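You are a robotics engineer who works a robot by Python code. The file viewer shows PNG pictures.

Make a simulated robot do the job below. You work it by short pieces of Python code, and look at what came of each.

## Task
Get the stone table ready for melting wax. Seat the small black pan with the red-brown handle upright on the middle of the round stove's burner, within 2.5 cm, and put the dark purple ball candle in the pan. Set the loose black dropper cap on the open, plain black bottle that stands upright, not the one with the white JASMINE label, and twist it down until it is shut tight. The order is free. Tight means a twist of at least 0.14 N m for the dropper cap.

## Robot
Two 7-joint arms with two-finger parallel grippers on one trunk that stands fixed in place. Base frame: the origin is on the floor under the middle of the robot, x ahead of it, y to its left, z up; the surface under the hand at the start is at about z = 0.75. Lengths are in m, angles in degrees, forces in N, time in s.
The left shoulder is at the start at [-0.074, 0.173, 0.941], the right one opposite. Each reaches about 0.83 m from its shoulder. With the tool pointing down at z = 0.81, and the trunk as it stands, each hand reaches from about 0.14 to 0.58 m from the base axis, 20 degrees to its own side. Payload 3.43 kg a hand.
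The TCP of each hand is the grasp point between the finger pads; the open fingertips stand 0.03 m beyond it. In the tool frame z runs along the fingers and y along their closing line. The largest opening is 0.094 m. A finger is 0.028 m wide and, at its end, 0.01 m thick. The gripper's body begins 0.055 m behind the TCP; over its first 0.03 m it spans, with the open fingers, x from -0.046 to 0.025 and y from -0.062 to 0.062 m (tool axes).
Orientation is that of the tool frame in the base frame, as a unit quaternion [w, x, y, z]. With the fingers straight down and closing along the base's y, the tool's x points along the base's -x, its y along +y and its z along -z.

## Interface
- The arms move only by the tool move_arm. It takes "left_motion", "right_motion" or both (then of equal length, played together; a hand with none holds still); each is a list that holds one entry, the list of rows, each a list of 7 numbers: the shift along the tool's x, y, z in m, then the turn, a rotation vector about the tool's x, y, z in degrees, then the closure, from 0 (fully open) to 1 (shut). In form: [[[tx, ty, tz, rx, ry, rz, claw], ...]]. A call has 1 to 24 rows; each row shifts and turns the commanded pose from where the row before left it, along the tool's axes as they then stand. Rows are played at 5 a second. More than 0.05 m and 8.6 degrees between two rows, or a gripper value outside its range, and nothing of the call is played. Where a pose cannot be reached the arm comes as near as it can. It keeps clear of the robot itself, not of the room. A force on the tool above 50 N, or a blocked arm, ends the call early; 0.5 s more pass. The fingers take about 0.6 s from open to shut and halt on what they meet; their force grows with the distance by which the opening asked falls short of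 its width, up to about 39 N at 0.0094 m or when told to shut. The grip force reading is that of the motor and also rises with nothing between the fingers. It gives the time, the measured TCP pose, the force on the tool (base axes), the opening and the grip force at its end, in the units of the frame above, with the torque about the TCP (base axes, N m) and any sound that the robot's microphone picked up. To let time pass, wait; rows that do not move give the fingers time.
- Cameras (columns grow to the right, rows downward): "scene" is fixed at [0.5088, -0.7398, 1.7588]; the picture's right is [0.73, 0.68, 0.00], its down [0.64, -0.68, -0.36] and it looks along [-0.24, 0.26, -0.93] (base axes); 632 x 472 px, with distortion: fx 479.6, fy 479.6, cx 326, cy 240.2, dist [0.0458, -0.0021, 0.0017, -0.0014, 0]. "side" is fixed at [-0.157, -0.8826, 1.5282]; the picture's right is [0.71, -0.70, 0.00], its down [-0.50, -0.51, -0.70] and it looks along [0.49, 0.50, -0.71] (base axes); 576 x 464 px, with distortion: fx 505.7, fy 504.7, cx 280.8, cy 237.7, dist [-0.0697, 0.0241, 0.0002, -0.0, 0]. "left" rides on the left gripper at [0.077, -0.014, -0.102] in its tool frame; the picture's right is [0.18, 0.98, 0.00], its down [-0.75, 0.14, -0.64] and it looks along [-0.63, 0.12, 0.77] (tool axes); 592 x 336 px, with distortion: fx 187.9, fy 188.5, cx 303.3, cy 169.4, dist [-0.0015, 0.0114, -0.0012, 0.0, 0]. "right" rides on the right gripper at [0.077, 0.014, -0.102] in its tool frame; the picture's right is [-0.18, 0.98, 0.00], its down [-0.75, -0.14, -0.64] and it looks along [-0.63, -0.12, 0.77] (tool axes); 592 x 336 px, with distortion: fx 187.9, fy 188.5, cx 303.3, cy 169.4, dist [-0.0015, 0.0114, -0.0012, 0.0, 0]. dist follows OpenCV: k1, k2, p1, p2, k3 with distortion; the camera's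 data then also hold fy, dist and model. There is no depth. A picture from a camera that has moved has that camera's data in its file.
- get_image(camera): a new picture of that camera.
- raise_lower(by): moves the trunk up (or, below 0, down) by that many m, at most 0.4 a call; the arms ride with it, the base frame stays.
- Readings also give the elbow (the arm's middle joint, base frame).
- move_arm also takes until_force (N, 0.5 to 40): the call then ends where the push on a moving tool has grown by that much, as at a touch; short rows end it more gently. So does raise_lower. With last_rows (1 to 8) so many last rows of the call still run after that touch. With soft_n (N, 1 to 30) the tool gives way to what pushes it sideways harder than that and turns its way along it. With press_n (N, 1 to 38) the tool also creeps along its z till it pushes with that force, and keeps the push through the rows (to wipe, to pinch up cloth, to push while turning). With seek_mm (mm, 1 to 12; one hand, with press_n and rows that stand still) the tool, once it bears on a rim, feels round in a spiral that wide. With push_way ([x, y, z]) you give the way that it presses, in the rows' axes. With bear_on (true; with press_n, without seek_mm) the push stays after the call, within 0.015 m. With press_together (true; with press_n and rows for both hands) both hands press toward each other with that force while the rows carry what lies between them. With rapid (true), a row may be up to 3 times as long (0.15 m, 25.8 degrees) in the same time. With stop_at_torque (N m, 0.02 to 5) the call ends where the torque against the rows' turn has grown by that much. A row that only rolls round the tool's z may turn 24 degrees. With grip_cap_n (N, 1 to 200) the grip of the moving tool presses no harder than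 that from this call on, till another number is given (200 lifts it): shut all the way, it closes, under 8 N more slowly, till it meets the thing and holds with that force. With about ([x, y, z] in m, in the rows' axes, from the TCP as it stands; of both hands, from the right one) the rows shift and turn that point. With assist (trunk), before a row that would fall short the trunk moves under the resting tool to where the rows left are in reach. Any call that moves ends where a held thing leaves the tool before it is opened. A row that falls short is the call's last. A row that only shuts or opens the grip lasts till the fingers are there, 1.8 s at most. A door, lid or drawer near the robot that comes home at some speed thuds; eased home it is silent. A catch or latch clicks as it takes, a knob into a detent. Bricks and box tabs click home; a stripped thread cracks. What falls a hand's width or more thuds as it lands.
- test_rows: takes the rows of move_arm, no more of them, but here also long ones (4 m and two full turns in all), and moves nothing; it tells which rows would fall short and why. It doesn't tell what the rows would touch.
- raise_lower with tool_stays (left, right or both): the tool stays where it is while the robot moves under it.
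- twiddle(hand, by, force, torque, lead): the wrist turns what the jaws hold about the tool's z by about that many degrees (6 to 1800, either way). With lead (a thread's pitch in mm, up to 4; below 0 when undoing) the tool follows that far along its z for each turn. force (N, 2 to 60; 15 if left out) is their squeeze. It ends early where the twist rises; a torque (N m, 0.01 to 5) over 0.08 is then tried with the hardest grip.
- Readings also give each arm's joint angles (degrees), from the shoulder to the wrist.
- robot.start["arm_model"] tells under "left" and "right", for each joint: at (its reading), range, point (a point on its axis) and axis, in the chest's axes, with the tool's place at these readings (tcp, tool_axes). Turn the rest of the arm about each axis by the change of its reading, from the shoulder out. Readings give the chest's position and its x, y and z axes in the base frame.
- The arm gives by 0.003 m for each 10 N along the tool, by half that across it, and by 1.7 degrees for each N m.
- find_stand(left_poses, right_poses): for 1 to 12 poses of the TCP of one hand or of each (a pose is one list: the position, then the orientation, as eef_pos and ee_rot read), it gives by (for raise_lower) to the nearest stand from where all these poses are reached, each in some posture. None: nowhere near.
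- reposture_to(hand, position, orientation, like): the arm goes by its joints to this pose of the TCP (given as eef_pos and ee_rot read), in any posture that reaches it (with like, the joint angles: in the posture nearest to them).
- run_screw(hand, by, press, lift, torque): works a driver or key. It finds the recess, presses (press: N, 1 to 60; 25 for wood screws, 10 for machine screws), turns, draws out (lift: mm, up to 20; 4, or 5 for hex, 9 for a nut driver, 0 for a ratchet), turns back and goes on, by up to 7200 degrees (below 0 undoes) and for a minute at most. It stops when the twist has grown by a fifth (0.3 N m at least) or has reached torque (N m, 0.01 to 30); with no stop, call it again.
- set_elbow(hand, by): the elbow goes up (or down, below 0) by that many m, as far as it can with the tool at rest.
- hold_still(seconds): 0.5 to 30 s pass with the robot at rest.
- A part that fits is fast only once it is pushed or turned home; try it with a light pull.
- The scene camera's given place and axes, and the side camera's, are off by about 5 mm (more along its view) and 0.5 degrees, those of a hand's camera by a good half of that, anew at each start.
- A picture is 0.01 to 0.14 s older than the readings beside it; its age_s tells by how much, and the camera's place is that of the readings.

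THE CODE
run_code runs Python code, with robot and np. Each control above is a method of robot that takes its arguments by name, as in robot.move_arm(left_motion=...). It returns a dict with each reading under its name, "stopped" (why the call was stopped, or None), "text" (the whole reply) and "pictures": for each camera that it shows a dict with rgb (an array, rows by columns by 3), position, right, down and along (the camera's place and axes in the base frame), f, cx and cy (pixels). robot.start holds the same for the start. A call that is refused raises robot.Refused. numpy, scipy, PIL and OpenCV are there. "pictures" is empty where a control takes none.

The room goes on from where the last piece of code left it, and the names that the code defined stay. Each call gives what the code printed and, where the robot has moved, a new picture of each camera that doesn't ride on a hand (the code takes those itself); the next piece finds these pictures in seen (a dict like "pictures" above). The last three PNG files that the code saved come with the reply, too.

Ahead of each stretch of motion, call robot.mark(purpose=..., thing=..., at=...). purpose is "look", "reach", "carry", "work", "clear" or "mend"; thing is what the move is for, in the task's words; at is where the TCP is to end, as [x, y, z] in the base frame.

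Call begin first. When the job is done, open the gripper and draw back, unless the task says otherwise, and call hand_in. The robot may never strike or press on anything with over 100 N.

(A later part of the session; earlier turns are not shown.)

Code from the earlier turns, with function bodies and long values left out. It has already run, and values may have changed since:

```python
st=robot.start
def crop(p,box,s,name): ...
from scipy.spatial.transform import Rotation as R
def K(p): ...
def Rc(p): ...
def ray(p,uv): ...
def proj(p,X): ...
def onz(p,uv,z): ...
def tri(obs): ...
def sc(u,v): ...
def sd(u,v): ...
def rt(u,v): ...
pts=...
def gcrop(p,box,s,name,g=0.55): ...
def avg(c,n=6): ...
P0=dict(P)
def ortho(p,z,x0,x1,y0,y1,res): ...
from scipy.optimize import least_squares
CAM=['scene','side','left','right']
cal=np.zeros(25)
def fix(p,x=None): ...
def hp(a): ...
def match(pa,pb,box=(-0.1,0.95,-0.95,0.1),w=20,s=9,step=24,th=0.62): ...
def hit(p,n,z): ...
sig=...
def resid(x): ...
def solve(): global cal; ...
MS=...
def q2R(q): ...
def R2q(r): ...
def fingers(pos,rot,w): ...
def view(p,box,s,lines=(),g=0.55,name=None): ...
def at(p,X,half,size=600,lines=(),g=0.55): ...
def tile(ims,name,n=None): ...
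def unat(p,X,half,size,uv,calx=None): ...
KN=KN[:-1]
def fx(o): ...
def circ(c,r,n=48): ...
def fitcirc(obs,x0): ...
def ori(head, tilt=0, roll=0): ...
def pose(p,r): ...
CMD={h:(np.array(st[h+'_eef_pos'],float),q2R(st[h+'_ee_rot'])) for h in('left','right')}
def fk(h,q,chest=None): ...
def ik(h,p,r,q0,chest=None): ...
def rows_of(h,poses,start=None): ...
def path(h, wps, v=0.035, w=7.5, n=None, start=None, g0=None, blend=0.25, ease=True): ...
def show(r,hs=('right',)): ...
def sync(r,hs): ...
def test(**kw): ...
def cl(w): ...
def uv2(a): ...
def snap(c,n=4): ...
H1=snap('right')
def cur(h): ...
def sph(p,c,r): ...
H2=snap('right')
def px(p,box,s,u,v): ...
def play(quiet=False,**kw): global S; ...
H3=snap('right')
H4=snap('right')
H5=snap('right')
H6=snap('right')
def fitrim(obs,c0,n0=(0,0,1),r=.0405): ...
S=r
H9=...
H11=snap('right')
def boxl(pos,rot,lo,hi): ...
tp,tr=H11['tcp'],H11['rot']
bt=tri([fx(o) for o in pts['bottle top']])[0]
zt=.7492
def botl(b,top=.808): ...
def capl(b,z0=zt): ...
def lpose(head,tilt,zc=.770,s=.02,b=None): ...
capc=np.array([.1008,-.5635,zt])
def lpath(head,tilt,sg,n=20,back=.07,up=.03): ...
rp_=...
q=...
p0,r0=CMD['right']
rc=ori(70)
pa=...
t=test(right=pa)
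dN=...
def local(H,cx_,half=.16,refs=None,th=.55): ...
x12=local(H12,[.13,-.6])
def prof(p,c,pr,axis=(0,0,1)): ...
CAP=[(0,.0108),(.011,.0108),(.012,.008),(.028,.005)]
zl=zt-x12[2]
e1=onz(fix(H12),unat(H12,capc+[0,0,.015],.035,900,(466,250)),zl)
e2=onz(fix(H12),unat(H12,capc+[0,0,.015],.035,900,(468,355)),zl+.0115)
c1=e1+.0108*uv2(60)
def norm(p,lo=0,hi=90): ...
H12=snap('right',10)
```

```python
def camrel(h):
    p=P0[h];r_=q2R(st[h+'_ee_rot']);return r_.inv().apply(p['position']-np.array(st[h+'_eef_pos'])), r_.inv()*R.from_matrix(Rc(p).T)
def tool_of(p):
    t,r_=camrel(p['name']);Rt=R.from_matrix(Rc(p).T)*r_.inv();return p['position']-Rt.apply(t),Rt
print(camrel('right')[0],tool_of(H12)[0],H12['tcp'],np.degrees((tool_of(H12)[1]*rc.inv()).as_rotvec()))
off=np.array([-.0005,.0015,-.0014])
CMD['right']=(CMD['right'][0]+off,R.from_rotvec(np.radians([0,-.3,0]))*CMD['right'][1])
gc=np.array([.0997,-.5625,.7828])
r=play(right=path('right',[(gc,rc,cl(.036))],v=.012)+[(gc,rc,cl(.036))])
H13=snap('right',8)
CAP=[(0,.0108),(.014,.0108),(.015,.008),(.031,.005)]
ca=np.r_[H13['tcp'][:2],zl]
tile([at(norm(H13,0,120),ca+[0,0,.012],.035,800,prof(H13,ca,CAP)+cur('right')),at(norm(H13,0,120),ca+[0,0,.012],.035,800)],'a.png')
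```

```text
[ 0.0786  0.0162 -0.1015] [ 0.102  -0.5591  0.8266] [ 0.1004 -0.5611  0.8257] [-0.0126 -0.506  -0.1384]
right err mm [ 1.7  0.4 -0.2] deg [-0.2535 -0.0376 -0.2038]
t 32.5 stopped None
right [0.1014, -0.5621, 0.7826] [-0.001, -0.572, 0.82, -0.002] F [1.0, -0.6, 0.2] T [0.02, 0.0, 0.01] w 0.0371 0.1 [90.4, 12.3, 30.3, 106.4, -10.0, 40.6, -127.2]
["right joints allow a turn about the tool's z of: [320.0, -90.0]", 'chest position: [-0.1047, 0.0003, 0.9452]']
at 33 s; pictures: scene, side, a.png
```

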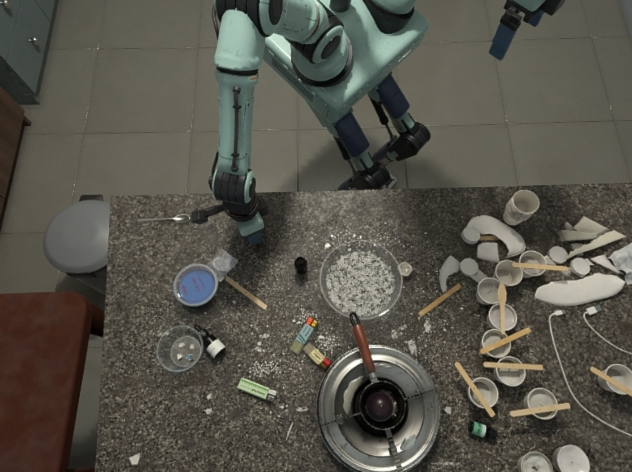

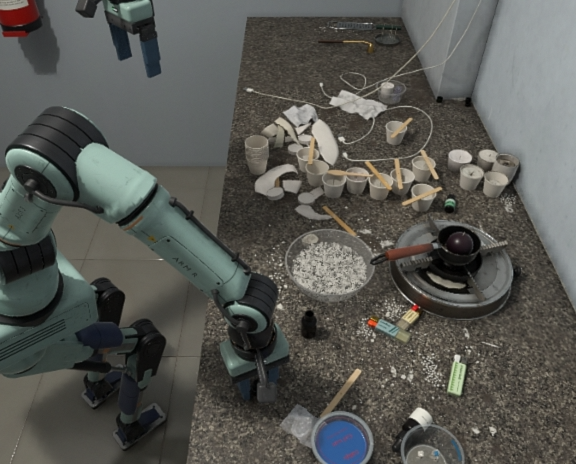

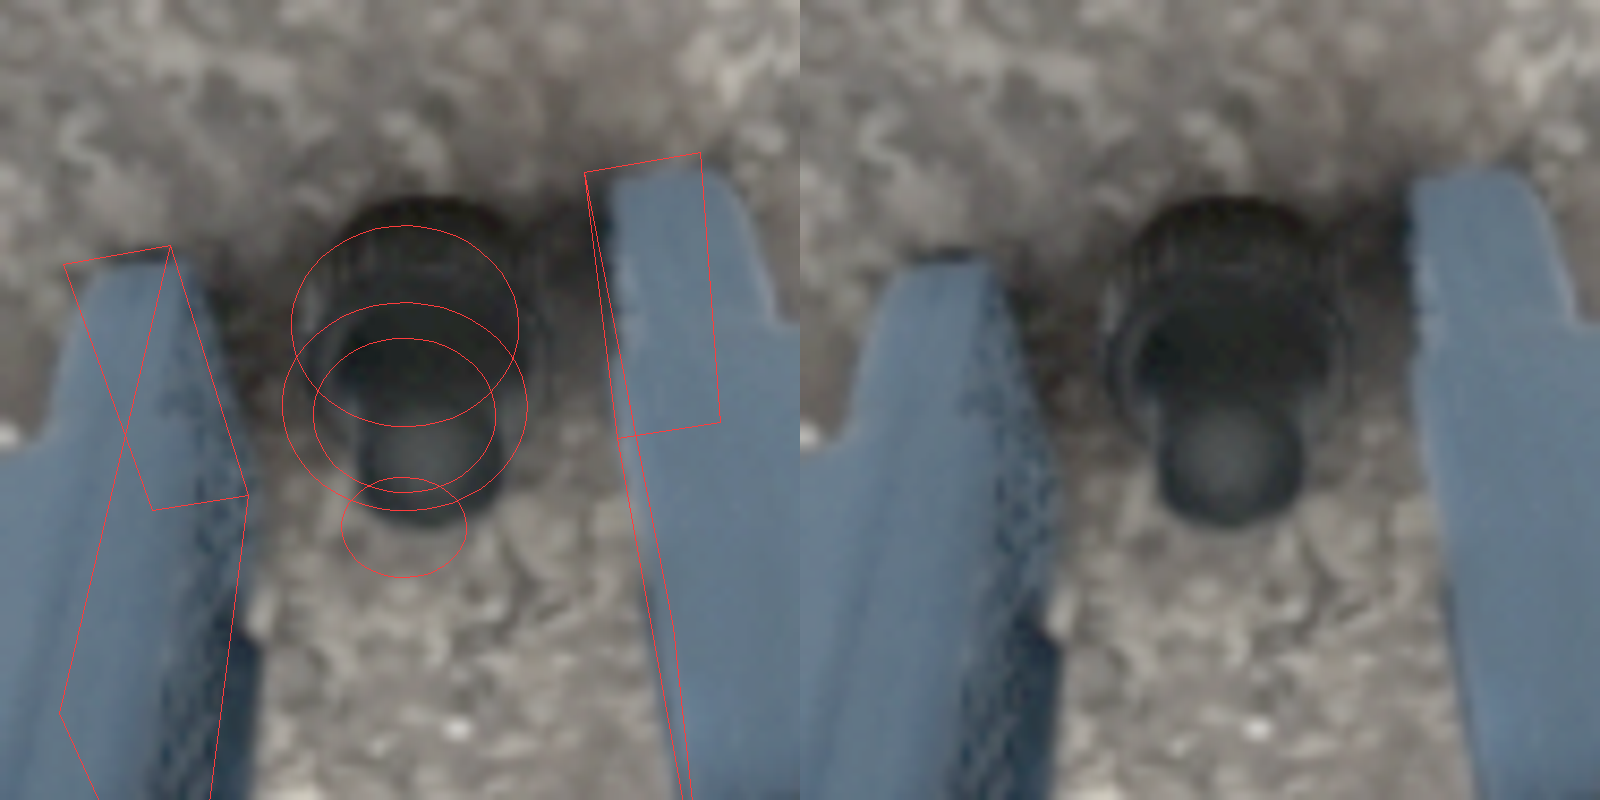

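```python
for nm,H in[('H1',H1),('H2',H2),('H3',H3),('H4',H4),('H5',H5),('H6',H6),('H9',H9),('H11',H11),('H12',H12),('H13',H13)]:
    f=fix(H); print(nm,H['rot'].inv().apply(H['position']-H['tcp'])*1000,(H['position']-H['tcp']-H['rot'].apply([.077,.014,-.102]))*1000,H['rot'].inv().apply(f['position']-H['tcp'])*1000,H['rot'].inv().apply(f['along']))
x13=local(H13,[.11,-.59],half=.12)
print('camera over table',fix(H13)['position'][2]+x13[2]-cal[24],fix(H12)['position'][2]+x12[2]-cal[24])
```

```text
H1 [  79.6297   15.1725 -100.7687] [-0.7991  2.7678 -1.2276] [  78.0812   13.6049 -100.0223] [-0.6296 -0.1211  0.7674]
H2 [  79.2931   15.5755 -102.3349] [-0.2703  2.7689  0.3358] [  77.7432   14.0097 -101.5876] [-0.6311 -0.1192  0.7665]
H3 [  77.4067   13.9764 -101.7091] [ 0.1182  0.389  -0.2921] [  75.8579   12.4094 -100.962 ] [-0.6286 -0.1213  0.7682]
H4 [  78.2791   12.9015 -102.1122] [-0.5935  1.5785  0.1081] [  76.7353   11.3306 -101.3632] [-0.6278 -0.1226  0.7687]
H5 [  78.2791   12.9015 -102.1122] [-0.5935  1.5785  0.1081] [  76.7356   11.3305 -101.3627] [-0.6277 -0.1226  0.7688]
H6 [  77.1842   13.1583 -101.8665] [-0.5337  0.6566 -0.2102] [  75.6394   11.5885 -101.1172] [-0.6283 -0.1217  0.7683]
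H9 [  77.8422   15.1883 -101.9329] [ 0.0675  1.3366 -0.5787] [  76.294    13.6229 -101.1812] [-0.6277 -0.1199  0.7692]
H11 [  78.8579   16.1005 -102.4729] [-0.4325  2.6747 -0.8639] [  77.3105   14.5312 -101.7278] [-0.6302 -0.1217  0.7668]
H12 [  76.1988   15.6172 -102.3076] [-1.2453  1.3083  0.2988] [  74.6509   14.0479 -101.5637] [-0.63   -0.1222  0.7669]
H13 [  77.779    16.0611 -100.7297] [-2.2025 -0.0249 -1.2716] [ 76.2277  14.4973 -99.9813] [-0.6307 -0.1184  0.7669]
n 243 true-minus-read tcp mm [ 2.0274 -0.6059  0.8141] deg [ 0.0086  0.0063 -0.0257] res 0.06511322323987656
camera over table 0.13447895892675898 0.17737102540628935
at 33 s; pictures: none, as the robot has not moved
```

```python
NOM={'right':np.array([.077,.014,-.102]),'left':np.array([.077,-.014,-.102])}
NR={'right':R.concatenate([H['rot'].inv()*R.from_matrix(Rc(H).T) for H in(H1,H2,H3,H4,H6,H9,H11,H12,H13)]).mean()}
Mn=NR['right'].as_matrix(); Ml=np.diag([1,-1,1])@Mn@np.diag([-1,1,1]); NR['left']=R.from_matrix(Ml); print(Mn.T,Ml.T)
def mount(p):
    h=p['name'];p.setdefault('given',p['position']);p['position']=p['tcp']+p['rot'].apply(NOM[h]);p['right'],p['down'],p['along']=(p['rot']*NR[h]).as_matrix().T;return p
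kn13=[unat(H13,ca+[0,0,.012],.035,800,u) for u in[(188,259),(262,482),(611,180)]]
for h in('left','right'):
    P0[h]['tcp']=np.array(st[h+'_eef_pos']);P0[h]['rot']=q2R(st[h+'_ee_rot']);P0[h]['w']=.094
for H in(P0['left'],P0['right'],H1,H2,H3,H4,H5,H6,H9,H11,H12,H13): mount(H)
_snap=snap
def snap(c,n=4):
    p=_snap(c,n); return mount(p) if c in NOM else p
# finger corners: (picture, uv, side, near/far, opening)
FC=[(p,uv,(-1,-1,1,1)[i%4],(1,-1)[i%2],.094) for i,(p,uv,X,s) in enumerate(KN[:8])]+[(H13,kn13[0],-1,1,.0371),(H13,kn13[1],-1,-1,.0371),(H13,kn13[2],1,1,.0371)]
def sub(m,n=70):
    if len(m[2])<=n: return m
    i=np.random.RandomState(0).choice(len(m[2]),n,replace=False);return (m[0],m[1],m[2][i],m[3][i])
MS2=[sub(m,100) for m in MS[:5]];HP=[P0['left'],P0['right']]
def addpic(H,c_,half=.16):
    for ref in('scene','side'):
        m=match(P0[ref],H,box=(c_[0]-half,c_[0]+half,c_[1]-half,c_[1]+half),w=14,step=12,th=.6)
        if m: MS2.append(sub(m))
    HP.append(H)
for H,c_ in[(H1,(.4,-.3)),(H2,(.4,-.28)),(H3,(.3,-.35)),(H5,(.3,-.35)),(H6,(.35,-.3)),(H9,(.45,-.6)),(H12,(.13,-.6)),(H13,(.12,-.6))]: addpic(H,c_)
def nudge(q,d):
    Rr=R.from_rotvec(d[3:]).as_matrix();o=dict(q);o['position']=q['tcp']+d[:3]+Rr@(q['position']-q['tcp']);o['right'],o['down'],o['along']=Rc(q)@Rr.T;return o
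def solve2():
    global cal,NU,FG
    n=len(HP)
    def f(x):
        C={id(P0[c]):fix(P0[c],x) for c in('scene','side')}
        for i,H in enumerate(HP): C[id(H)]=nudge(fix(H,x),x[28+6*i:34+6*i])
        r_=[]
        for a,b,na,nb in MS2:
            e=(hit(C[id(a)],na,x[24])-hit(C[id(b)],nb,x[24])).ravel()/.0003;r_.append(np.sign(e)*np.sqrt(np.log1p(e*e)))
        for p,uv,s,nf,w in FC:
            r_.append((proj(fix(p,x),p['tcp']+p['rot'].apply([nf*(.014+x[25]),s*(w/2+x[26]),.03+x[27]]))[0]-uv)/.6)
        r_+=[x[:24]/sig,x[25:28]/[.001,.001,.0006],x[28:]/np.tile([.0006]*3+[np.radians(.2)]*3,n)]
        return np.concatenate(r_)
    s=least_squares(f,np.r_[cal,np.zeros(3+6*n)],x_scale=.003,max_nfev=40);cal=s.x[:25];FG=s.x[25:28];NU=s.x[28:].reshape(-1,6)
    sd_=np.sqrt(np.diag(np.linalg.inv(s.jac.T@s.jac)))
    for i,c in enumerate(CAM): print(c,cal[6*i:6*i+3]*1000,np.degrees(cal[6*i+3:6*i+6]),sd_[6*i:6*i+3]*1000)
    print('z',cal[24],sd_[24],'finger',FG*1000);print(np.c_[NU[:,:3]*1000,np.degrees(NU[:,3:])].round(2))
solve2()
zl=cal[24]-NU[-1,2]; ca=np.r_[H13['tcp'][:2],zl]
tile([at(norm(H13,0,120),ca+[0,0,.012],.035,800,prof(H13,ca,CAP)+cur('right')),at(norm(H13,0,70),ca+[0,0,.012],.035,800)],'a.png')
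```

```text
[[-0.1834  0.983   0.0002]
 [-0.7539 -0.1405 -0.6417]
 [-0.6308 -0.1179  0.7669]] [[ 0.1834  0.983  -0.0002]
 [-0.7539  0.1405 -0.6417]
 [-0.6308  0.1179  0.7669]]
scene [-1.7739 -2.4129 -6.5814] [-0.1541  0.2761  0.2098] [0.6092 0.6101 1.0706]
side [ 1.0969  0.6974 -4.6835] [ 0.0885  0.0606 -0.2539] [0.7432 0.4756 0.9942]
left [-3.7369 -1.0307  1.9951] [ 0.1739 -0.1335 -0.0417] [0.5105 0.5857 0.6826]
right [-0.7446 -0.4958 -0.6117] [-0.0606  0.1937 -0.0396] [0.2867 0.406  0.4594]
z 0.7496955752759052 0.0005638602629084214 finger [-0.4381  0.8752 -0.0014]
[[-0.13 -0.87 -0.14  0.06 -0.09  0.  ]
 [ 0.29  0.43  0.85  0.06 -0.03 -0.08]
 [-0.1  -0.37 -1.15 -0.05 -0.1  -0.07]
 [ 0.28  0.07  0.65  0.11 -0.18  0.04]
 [ 0.5  -0.71 -0.17  0.13  0.23  0.18]
 [ 0.07  1.11  0.01  0.35  0.14 -0.01]
 [-0.64  0.14 -0.17 -0.    0.04 -0.07]
 [-0.06  0.3  -0.02  0.05  0.06  0.02]
 [-0.05  0.2   0.35  0.09  0.08 -0.06]
 [-0.13 -0.28 -0.25  0.12  0.14 -0.04]]
at 33 s; pictures: a.png
```

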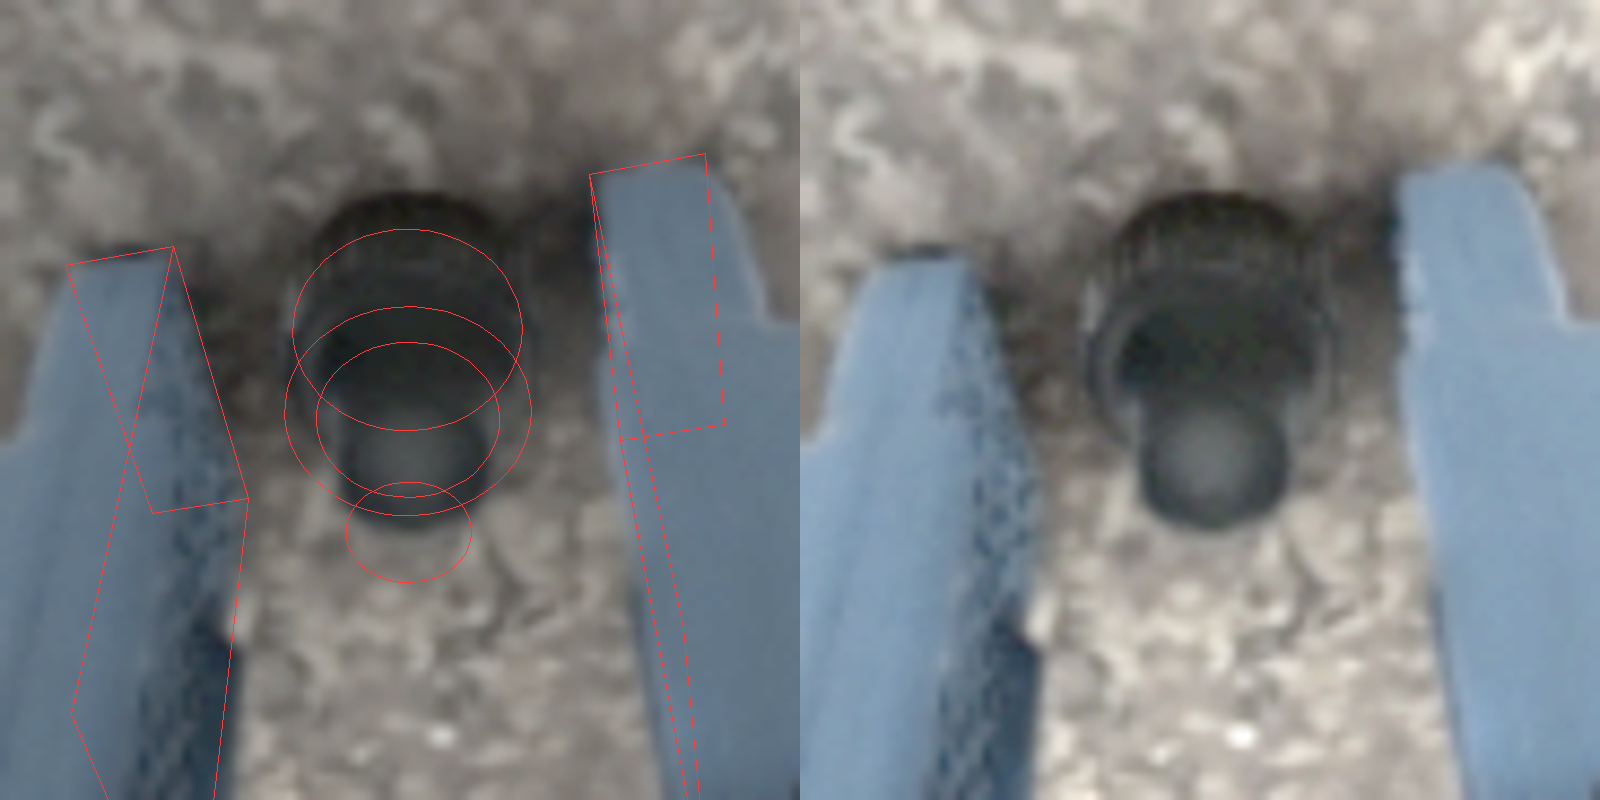

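```python
def capcen(H,uv,z,rad=.0108):
    f=fix(H);e=onz(f,uv,z);d=(e-f['position'])*[1,1,0];return e+rad*d/np.linalg.norm(d)
c1=capcen(H13,unat(H13,ca+[0,0,.012],.035,800,(412,191)),zl); d=(c1-ca);print(c1,d*1000,H13['rot'].inv().apply(d)*1000)
gc2=gc+np.r_[d[:2],0]
r=play(right=[(gc2,rc,cl(.030)),(gc2,rc,cl(.030))])
H14=snap('right',8)
ca=np.r_[H14['tcp'][:2],zl]
tile([at(norm(H14,0,100),ca+[0,0,.012],.035,800,prof(H14,ca,CAP)+cur('right')),at(norm(H14,0,70),ca+[0,0,.012],.035,800)],'a.png')
```

```text
[ 0.0991 -0.565   0.7499] [-2.3396 -2.8834  0.    ] [3.514  1.1999 0.0112]
right err mm [0.9396 1.3834 0.    ] deg [-0.2252  0.122  -0.1098]
t 33.1 stopped None
right [0.0983, -0.564, 0.7828] [-0.002, -0.573, 0.82, -0.001] F [0.7, 0.2, 0.5] T [0.02, 0.04, -0.01] w 0.0302 0.2 [90.7, 12.4, 30.2, 106.2, -9.8, 40.7, -127.8]
["right joints allow a turn about the tool's z of: [320.0, -90.0]", 'chest position: [-0.1048, 0.0003, 0.9452]']
at 33 s; pictures: scene, side, a.png
```

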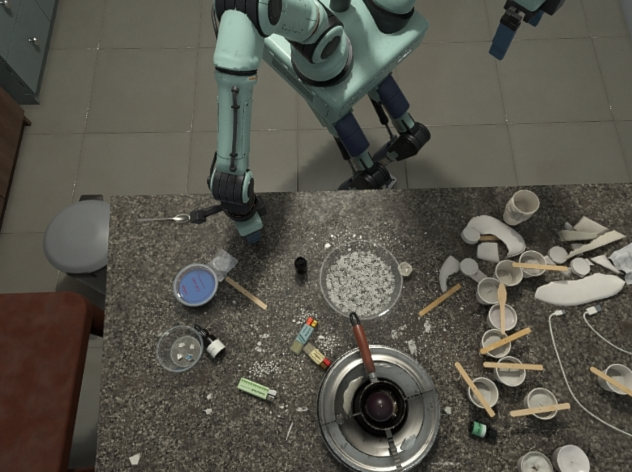

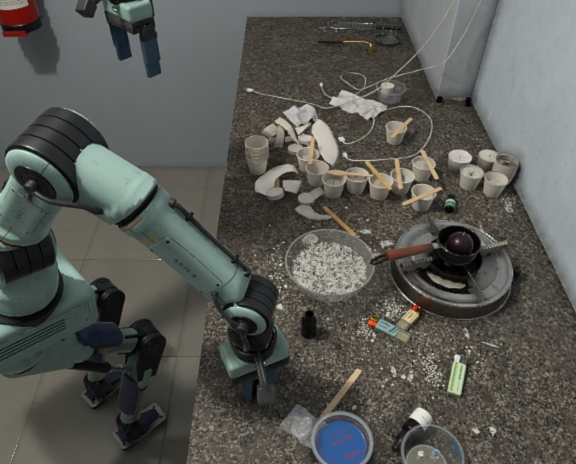

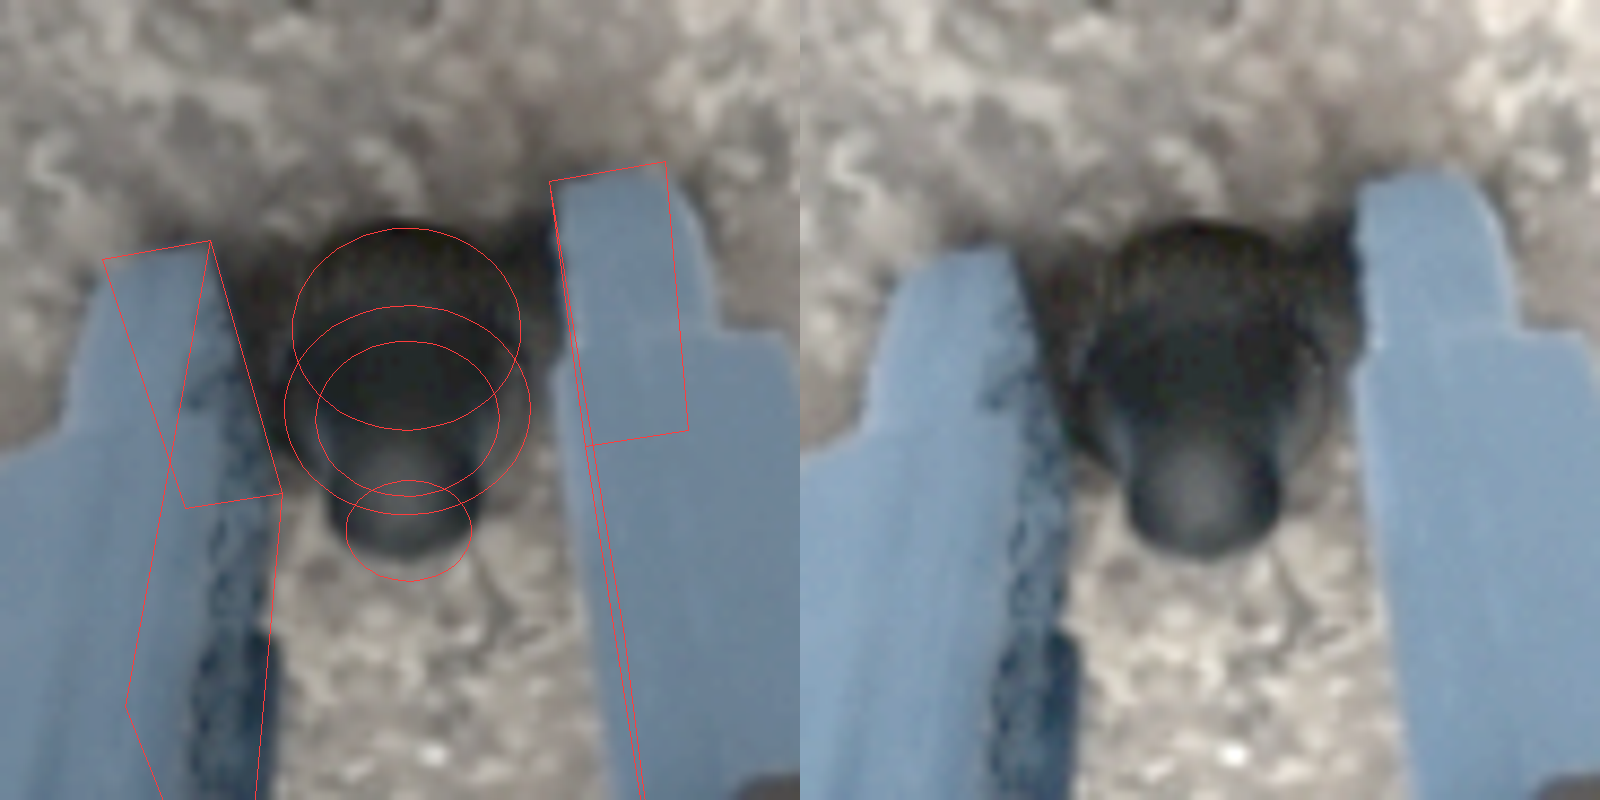

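```python
r=play(right=[(gc2,rc,1),(gc2,rc,1),(gc2,rc,1)],grip_cap_n=20)
H15=snap('right',8)
tile([at(norm(H15,0,100),ca+[0,0,.012],.035,800,prof(H15,ca,CAP)+cur('right')),at(norm(H15,0,70),ca+[0,0,.012],.035,800)],'a.png')
def fx(o):
    p,uv=o
    for c in CAM:
        if np.allclose(p['position'],P0[c]['position'],atol=.01): return fix(P0[c]),uv
bt=tri([fx(o) for o in pts['bottle top']])[0];print(bt)
bowl,e=fitcirc([sc(400,430),sc(565,280),sc(732,440),sc(567,600),sd(300,322),sd(480,196),sd(660,328),sd(485,461),rt(520,160),rt(423,245),rt(683,305)],[.35,-.47,.8,.085]);print('bowl',bowl,e)
def boxpts(lo,hi,s=.005):
    g_=np.stack(np.meshgrid(*[np.linspace(a,b,max(2,int(abs(b-a)/s)+1)) for a,b in zip(lo,hi)]),-1).reshape(-1,3);return g_
def handpts(h,p,r_,w):
    a=[boxpts((-.025,-.05,-.1),(.025,.05,-.055)),boxpts((-.046,-.016,-.095),(-.025,.016,-.065))]
    for s in(-1,1): a+=[boxpts((-.014,s*w/2,.005),(.014,s*(w/2+.012),.03),.003),boxpts((-.014,s*w/2,-.055),(.014,s*(w/2+.016),.005),.003)]
    a.append(NOM[h]+NR[h].apply(boxpts((-.012,-.012,-.025),(.012,.012,0),.004)))
    t=np.linspace(0,2*np.pi,30);a+=[np.c_[.04*np.cos(t),.04*np.sin(t),0*t+z] for z in np.arange(-.24,-.1,.01)]
    a.append(np.linspace([.035,0,-.12],NOM[h]+[.005,0,-.012],12))
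    return r_.apply(np.vstack(a))+p
from scipy.spatial import cKDTree
def room(X):
    rr=np.linalg.norm(X[:,:2]-bowl[:2],axis=1);return X[:,2].min()-.7497,np.hypot(np.maximum(rr-bowl[3],0),np.maximum(X[:,2]-bowl[2],0)).min()
LH,LT=-57,71
pe,re=lpose(LH,LT,zc=.7715,s=.019); pre=pe-.045*re.apply([0,0,1])+[0,0,.004]
print('end',room(handpts('left',pe,re,.046)))
XL=cKDTree(handpts('left',pe,re,.026))
print([(h_,round(XL.query(handpts('right',np.r_[bt[:2],.828],ori(h_),.028))[0].min()*1000)) for h_ in range(110,-230,-20)])
def lway(n=24):
    p0,r0=CMD['left'];sp=np.ones(n);sp[[0,-1]]=.45;sp[[1,-2]]=.8;us=np.cumsum(sp)/sp.sum();c_=pre-.10*uv2(LH)+[0.02,0,.10];out=[]
    for u in us: out.append(((1-u)**2*p0+2*u*(1-u)*c_+u*u*pre,ori(LH*u,LT*u,180*u),cl(.046)*min(1,2*u)))
    return out
lp=lway();hov=np.r_[bt[:2],.872];rh=ori(105)
rp_=path('right',[(gc2+[0,0,.07],ori(78),1),(gc2+[0.03,0,.10],ori(86),1),(hov+[0,0,.01],rh,1),(hov,rh,1)],n=24,v=.011)
rw=np.array(rows_of('left',lp));print(np.linalg.norm(rw[:,:3],axis=1).max(),np.linalg.norm(rw[:,3:6],axis=1).max())
for k in range(12,24,2): print(k,np.round(room(handpts('left',*lp[k+1][:2],.046)),3),round(cKDTree(handpts('left',*lp[k+1][:2],.046)).query(handpts('right',*rp_[k+1][:2],.02))[0].min(),3))
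t=test(left=lp,right=rp_)
```

```text
right err mm [0.9396 1.3834 0.    ] deg [-0.1596  0.0281 -0.2038]
t 34.5 stopped None
right [0.0983, -0.564, 0.7828] [-0.001, -0.572, 0.82, -0.001] F [0.3, -0.1, -0.2] T [0.02, 0.01, 0.02] w 0.0215 19.0 [90.7, 12.5, 30.2, 106.2, -9.8, 40.7, -127.8]
["right joints allow a turn about the tool's z of: [320.0, -90.0]", 'chest position: [-0.1048, 0.0003, 0.9452]']
[ 0.2433 -0.5469  0.8083]
bowl [ 0.3628 -0.4875  0.809   0.0863] 0.0009238061394365865
end (np.float64(0.004981490242580766), np.float64(0.010369750338827352))
[(110, 5), (90, 3), (70, 4), (50, 4), (30, 3), (10, 4), (-10, 3), (-30, 3), (-50, 6), (-70, 5), (-90, 3), (-110, 4), (-130, 4), (-150, 3), (-170, 4), (-190, 3), (-210, 3)]
0.03806811124892733 10.986706481114744
12 [0.099 0.105] 0.111
14 [0.074 0.08 ] 0.08
16 [0.054 0.053] 0.052
18 [0.039 0.032] 0.031
20 [0.028 0.022] 0.038
22 [0.024 0.02 ] 0.043
every row is in reach
at 35 s; pictures: scene, side, a.png
```

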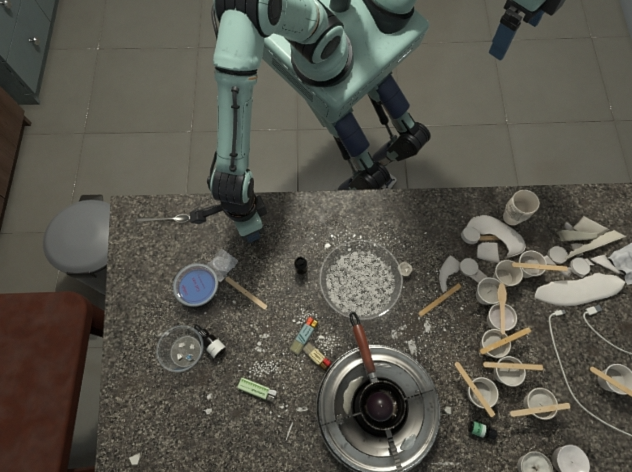

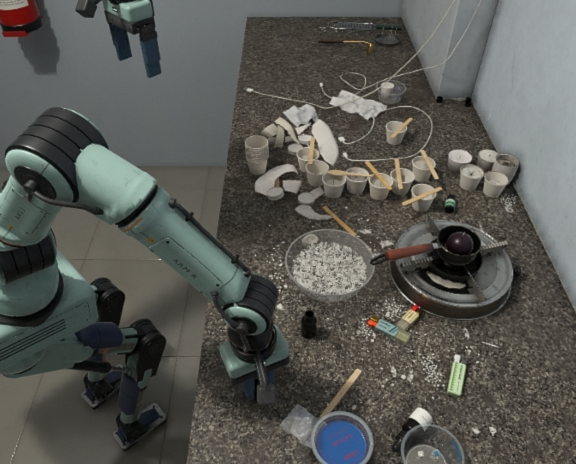

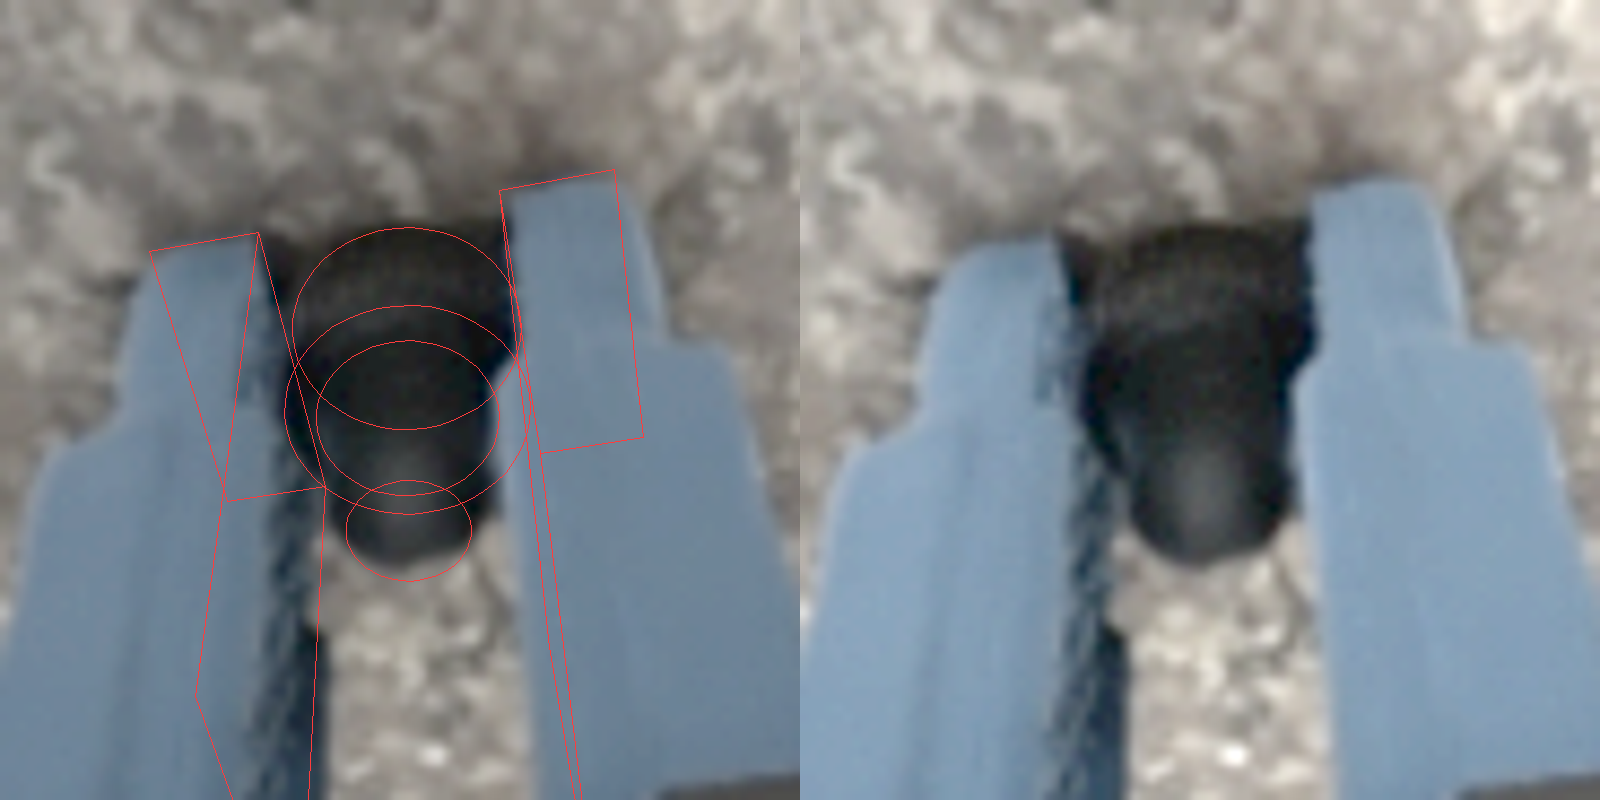

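```python
pe,re=lpose(LH,LT,zc=.771,s=.020); pre=pe-.045*re.apply([0,0,1])+[0,0,.004]
lp=lway(34)
rw=np.array(rows_of('left',lp));print(np.linalg.norm(rw[:,:3],axis=1).max(),np.linalg.norm(rw[:,3:6],axis=1).max())
rp_=path('right',[(gc2+[0,0,.06],ori(78),1),(gc2+[0.035,0,.098],ori(86),1),(hov+[-.01,0,.008],ori(103),1),(hov,rh,1)],n=13,v=.02)
XR=cKDTree(handpts('right',hov,rh,.02));print([round(XR.query(handpts('left',*x[:2],.046))[0].min(),3) for x in lp[13::2]])
robot.mark(purpose='carry',thing='loose black dropper cap',at=[float(x) for x in hov])
r=play(left=lp[:13],right=rp_)
t=test(left=lp[13:])
if not r['stopped'] and 'every row' in t['text']:
    robot.mark(purpose='reach',thing='open plain black bottle, to hold it with the left hand',at=[float(x) for x in pe])
    r=play(left=lp[13:]); show(r,('right',))
L1=snap('left',8);H16=snap('right',8);sN=snap('scene');dN=snap('side')
view(L1,(130,20,480,250),4,cur('left')+botl(bt),name='a.png')
view(H16,(130,20,480,250),4,cur('left')+botl(bt),name='b.png')
```

```text
0.02683881625884654 7.609476860804764
[np.float64(0.188), np.float64(0.148), np.float64(0.115), np.float64(0.092), np.float64(0.08), np.float64(0.069), np.float64(0.051), np.float64(0.033), np.float64(0.026), np.float64(0.036), np.float64(0.043)]
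left err mm [-1.8815 -1.4446 -0.5122] deg [ 0.2448  0.0562 -0.1203]
right err mm [0.047  0.5912 0.    ] deg [-0.1818  0.1395 -0.0463]
t 37.6 stopped None
left [0.2253, -0.2741, 0.9605] [0.211, 0.685, 0.691, 0.092] F [-0.1, 0.5, -0.3] T [-0.05, 0.0, 0.03] w 0.0581 0.0 [-59.8, 41.5, 14.9, 84.3, -52.7, 63.0, 2.7]
right [0.2433, -0.5463, 0.872] [0.002, 0.793, -0.609, 0.0] F [0.2, 0.2, 0.7] T [0.0, 0.02, 0.01] w 0.0215 18.9 [74.6, 15.4, 38.4, 84.0, -20.6, 63.9, -139.8]
["left joints allow a turn about the tool's z of: [180.0, -180.0]", "right joints allow a turn about the tool's z of: [320.0, -60.0]", 'chest position: [-0.1048, 0.0004, 0.9452]']
every row is in reach
left err mm [ 1.3199  1.1476 -1.9619] deg [ 0.0915  0.1326 -0.1975]
t 42.3 stopped None
left [0.2111, -0.4942, 0.7942] [0.278, 0.716, -0.39, 0.509] F [-0.2, 0.3, -0.1] T [-0.01, -0.04, 0.02] w 0.046 0.0 [-69.3, 79.0, -3.1, 72.2, -151.8, 32.9, -33.9]
["left joints allow a turn about the tool's z of: [50.0, -260.0]", 'chest position: [-0.1048, 0.0003, 0.9452]']
t 42.3 stopped None
right [0.243, -0.5465, 0.8718] [0.002, 0.793, -0.609, 0.0] F [0.5, 0.1, -0.2] T [0.01, -0.01, -0.01] w 0.0215 19.1 [74.6, 15.4, 38.4, 84.0, -20.6, 63.9, -139.8]
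["left joints allow a turn about the tool's z of: [50.0, -260.0]", 'chest position: [-0.1048, 0.0003, 0.9452]']
at 42 s; pictures: scene, side, a.png, b.png
```

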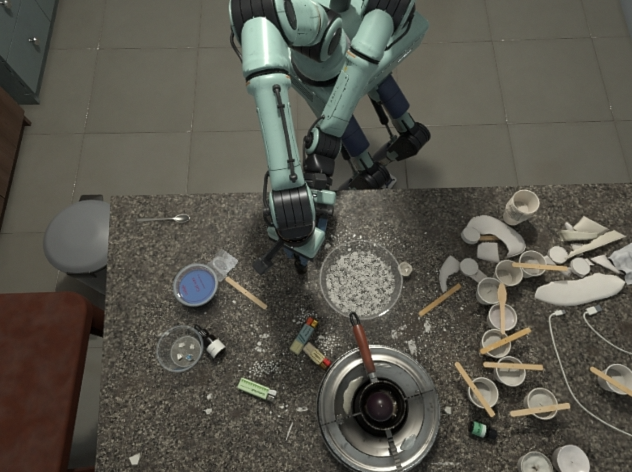

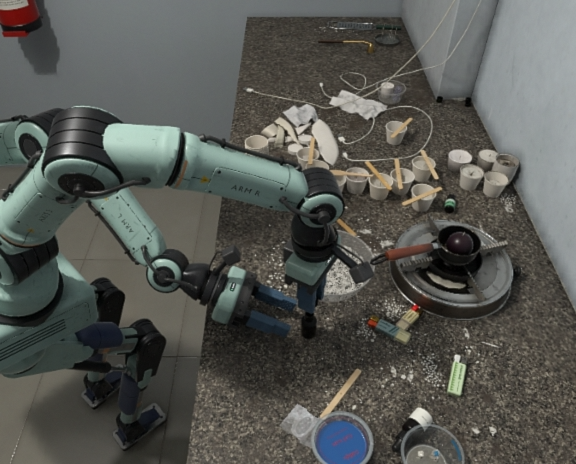

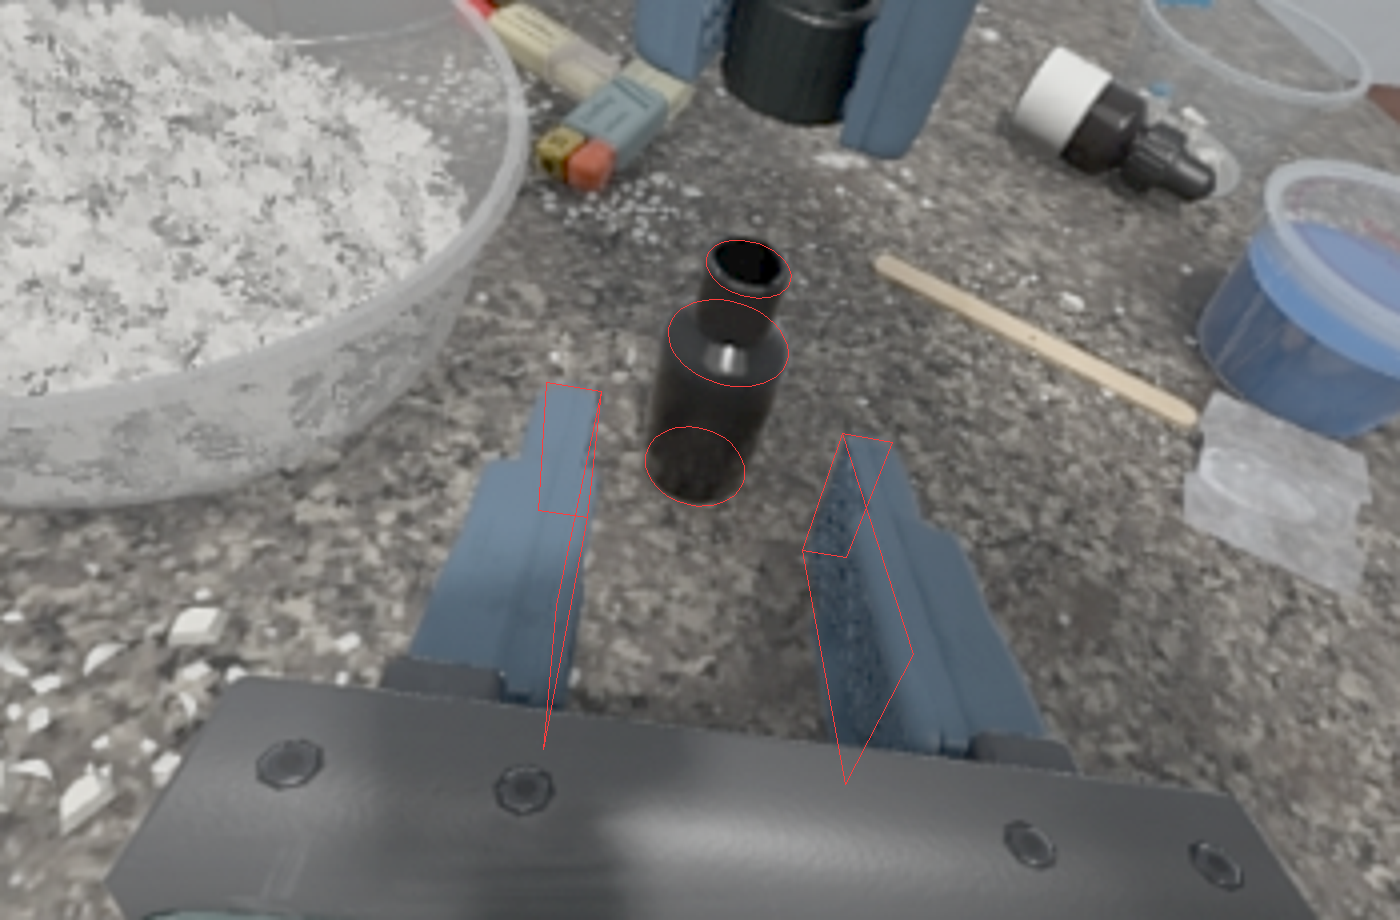

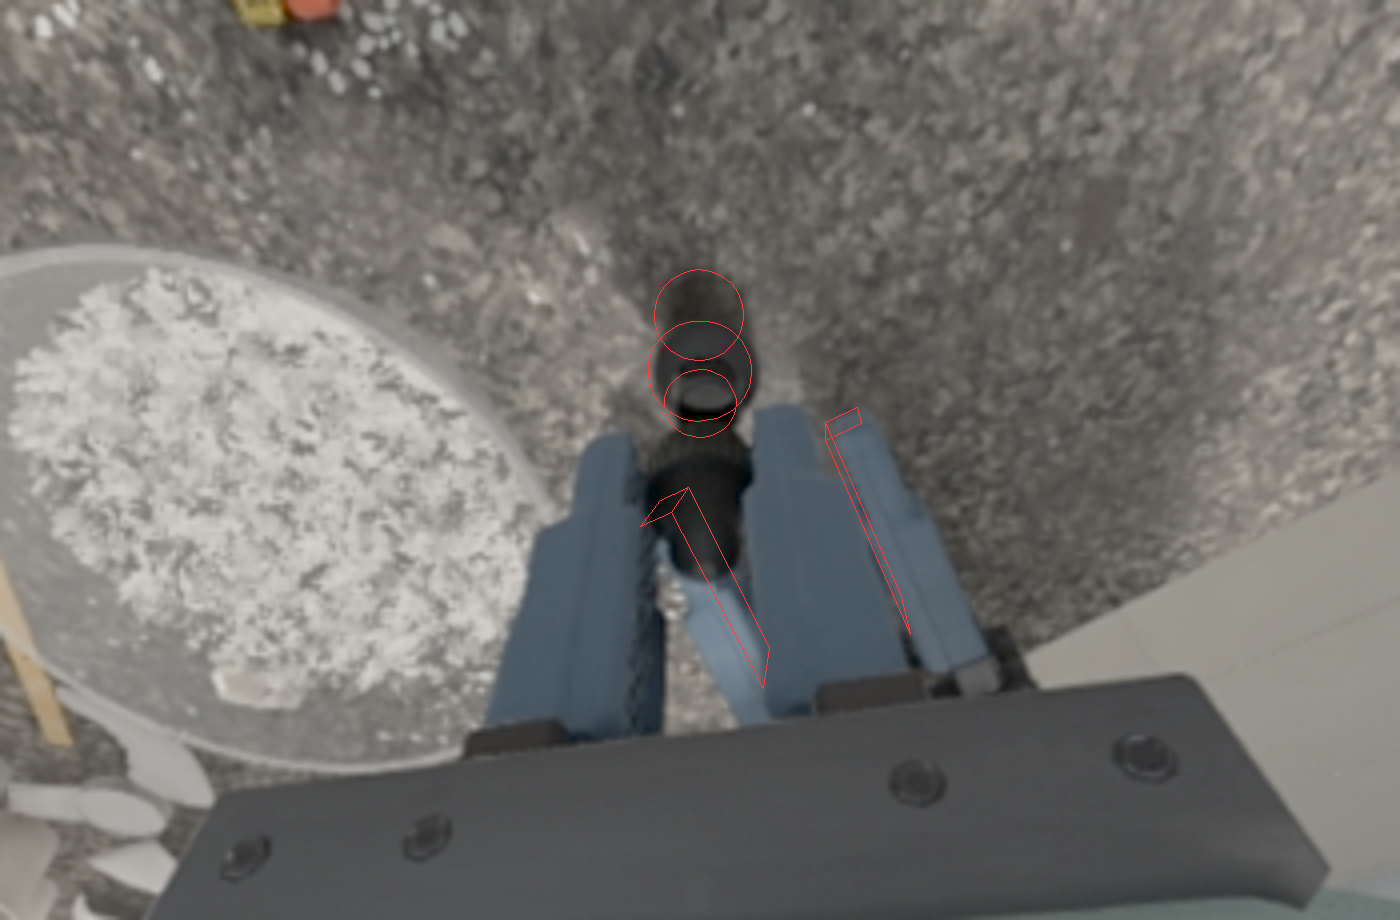

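```python
b=(130,20)
def uvb(u,v,b=(130,20),s=4): return np.array([b[0]+(u+.5)/s-.5,b[1]+(v+.5)/s-.5])
FC+=[(L1,uvb(600,391),-1,1,.046),(L1,uvb(845,433),1,1,.046),(L1,uvb(805,548),1,-1,.046)]
addpic(L1,(.25,-.57));addpic(H16,(.2,-.58));solve2()
bt=tri([fx(o) for o in pts['bottle top']])[0];print(bt);zt=cal[24]
tile([at(norm(L1,0,130),bt-[0,0,.025],.04,800,botl(bt,bt[2])),at(norm(H16,0,100),bt-[0,0,.02],.03,800,botl(bt,bt[2])),at(norm(L1,0,130),bt+[0,0,.02],.04,800,prof(L1,H16['tcp']-[0,0,.033],CAP)+cur('right')),at(norm(H16,0,60),bt-[0,0,.02],.03,800)],'a.png',2)
```

```text
scene [-1.718  -2.639  -6.2478] [-0.1481  0.273   0.2013] [0.564  0.5725 0.986 ]
side [ 0.8865  0.6241 -4.3065] [ 0.0879  0.0529 -0.2598] [0.6741 0.3948 0.9172]
left [-3.6232 -0.9232  2.0159] [ 0.217  -0.115  -0.0201] [0.382  0.4271 0.5241]
right [-0.7255 -0.4976 -0.6186] [-0.0537  0.2132 -0.0581] [0.2709 0.3394 0.3941]
z 0.7497630187351647 0.00044244585978032736 finger [-0.3878  0.7632 -0.0805]
[[-0.18 -0.97 -0.33  0.08 -0.04 -0.01]
 [ 0.33  0.54  0.77  0.06 -0.02 -0.06]
 [-0.08 -0.31 -1.16 -0.04 -0.1  -0.05]
 [ 0.3   0.13  0.64  0.11 -0.18  0.06]
 [ 0.54 -0.66 -0.18  0.14  0.22  0.19]
 [ 0.11  1.17  0.    0.36  0.13 -0.  ]
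 [-0.65  0.17 -0.15  0.01  0.04 -0.05]
 [-0.06  0.35 -0.04  0.05  0.06  0.02]
 [-0.01  0.43  0.34  0.09  0.09 -0.04]
 [-0.09 -0.05 -0.25  0.12  0.14 -0.02]
 [-0.91 -0.43  0.11  0.04  0.06 -0.01]
 [ 0.75 -0.36  0.2   0.05 -0.03 -0.16]]
[ 0.2432 -0.5468  0.8084]
at 42 s; pictures: a.png
```

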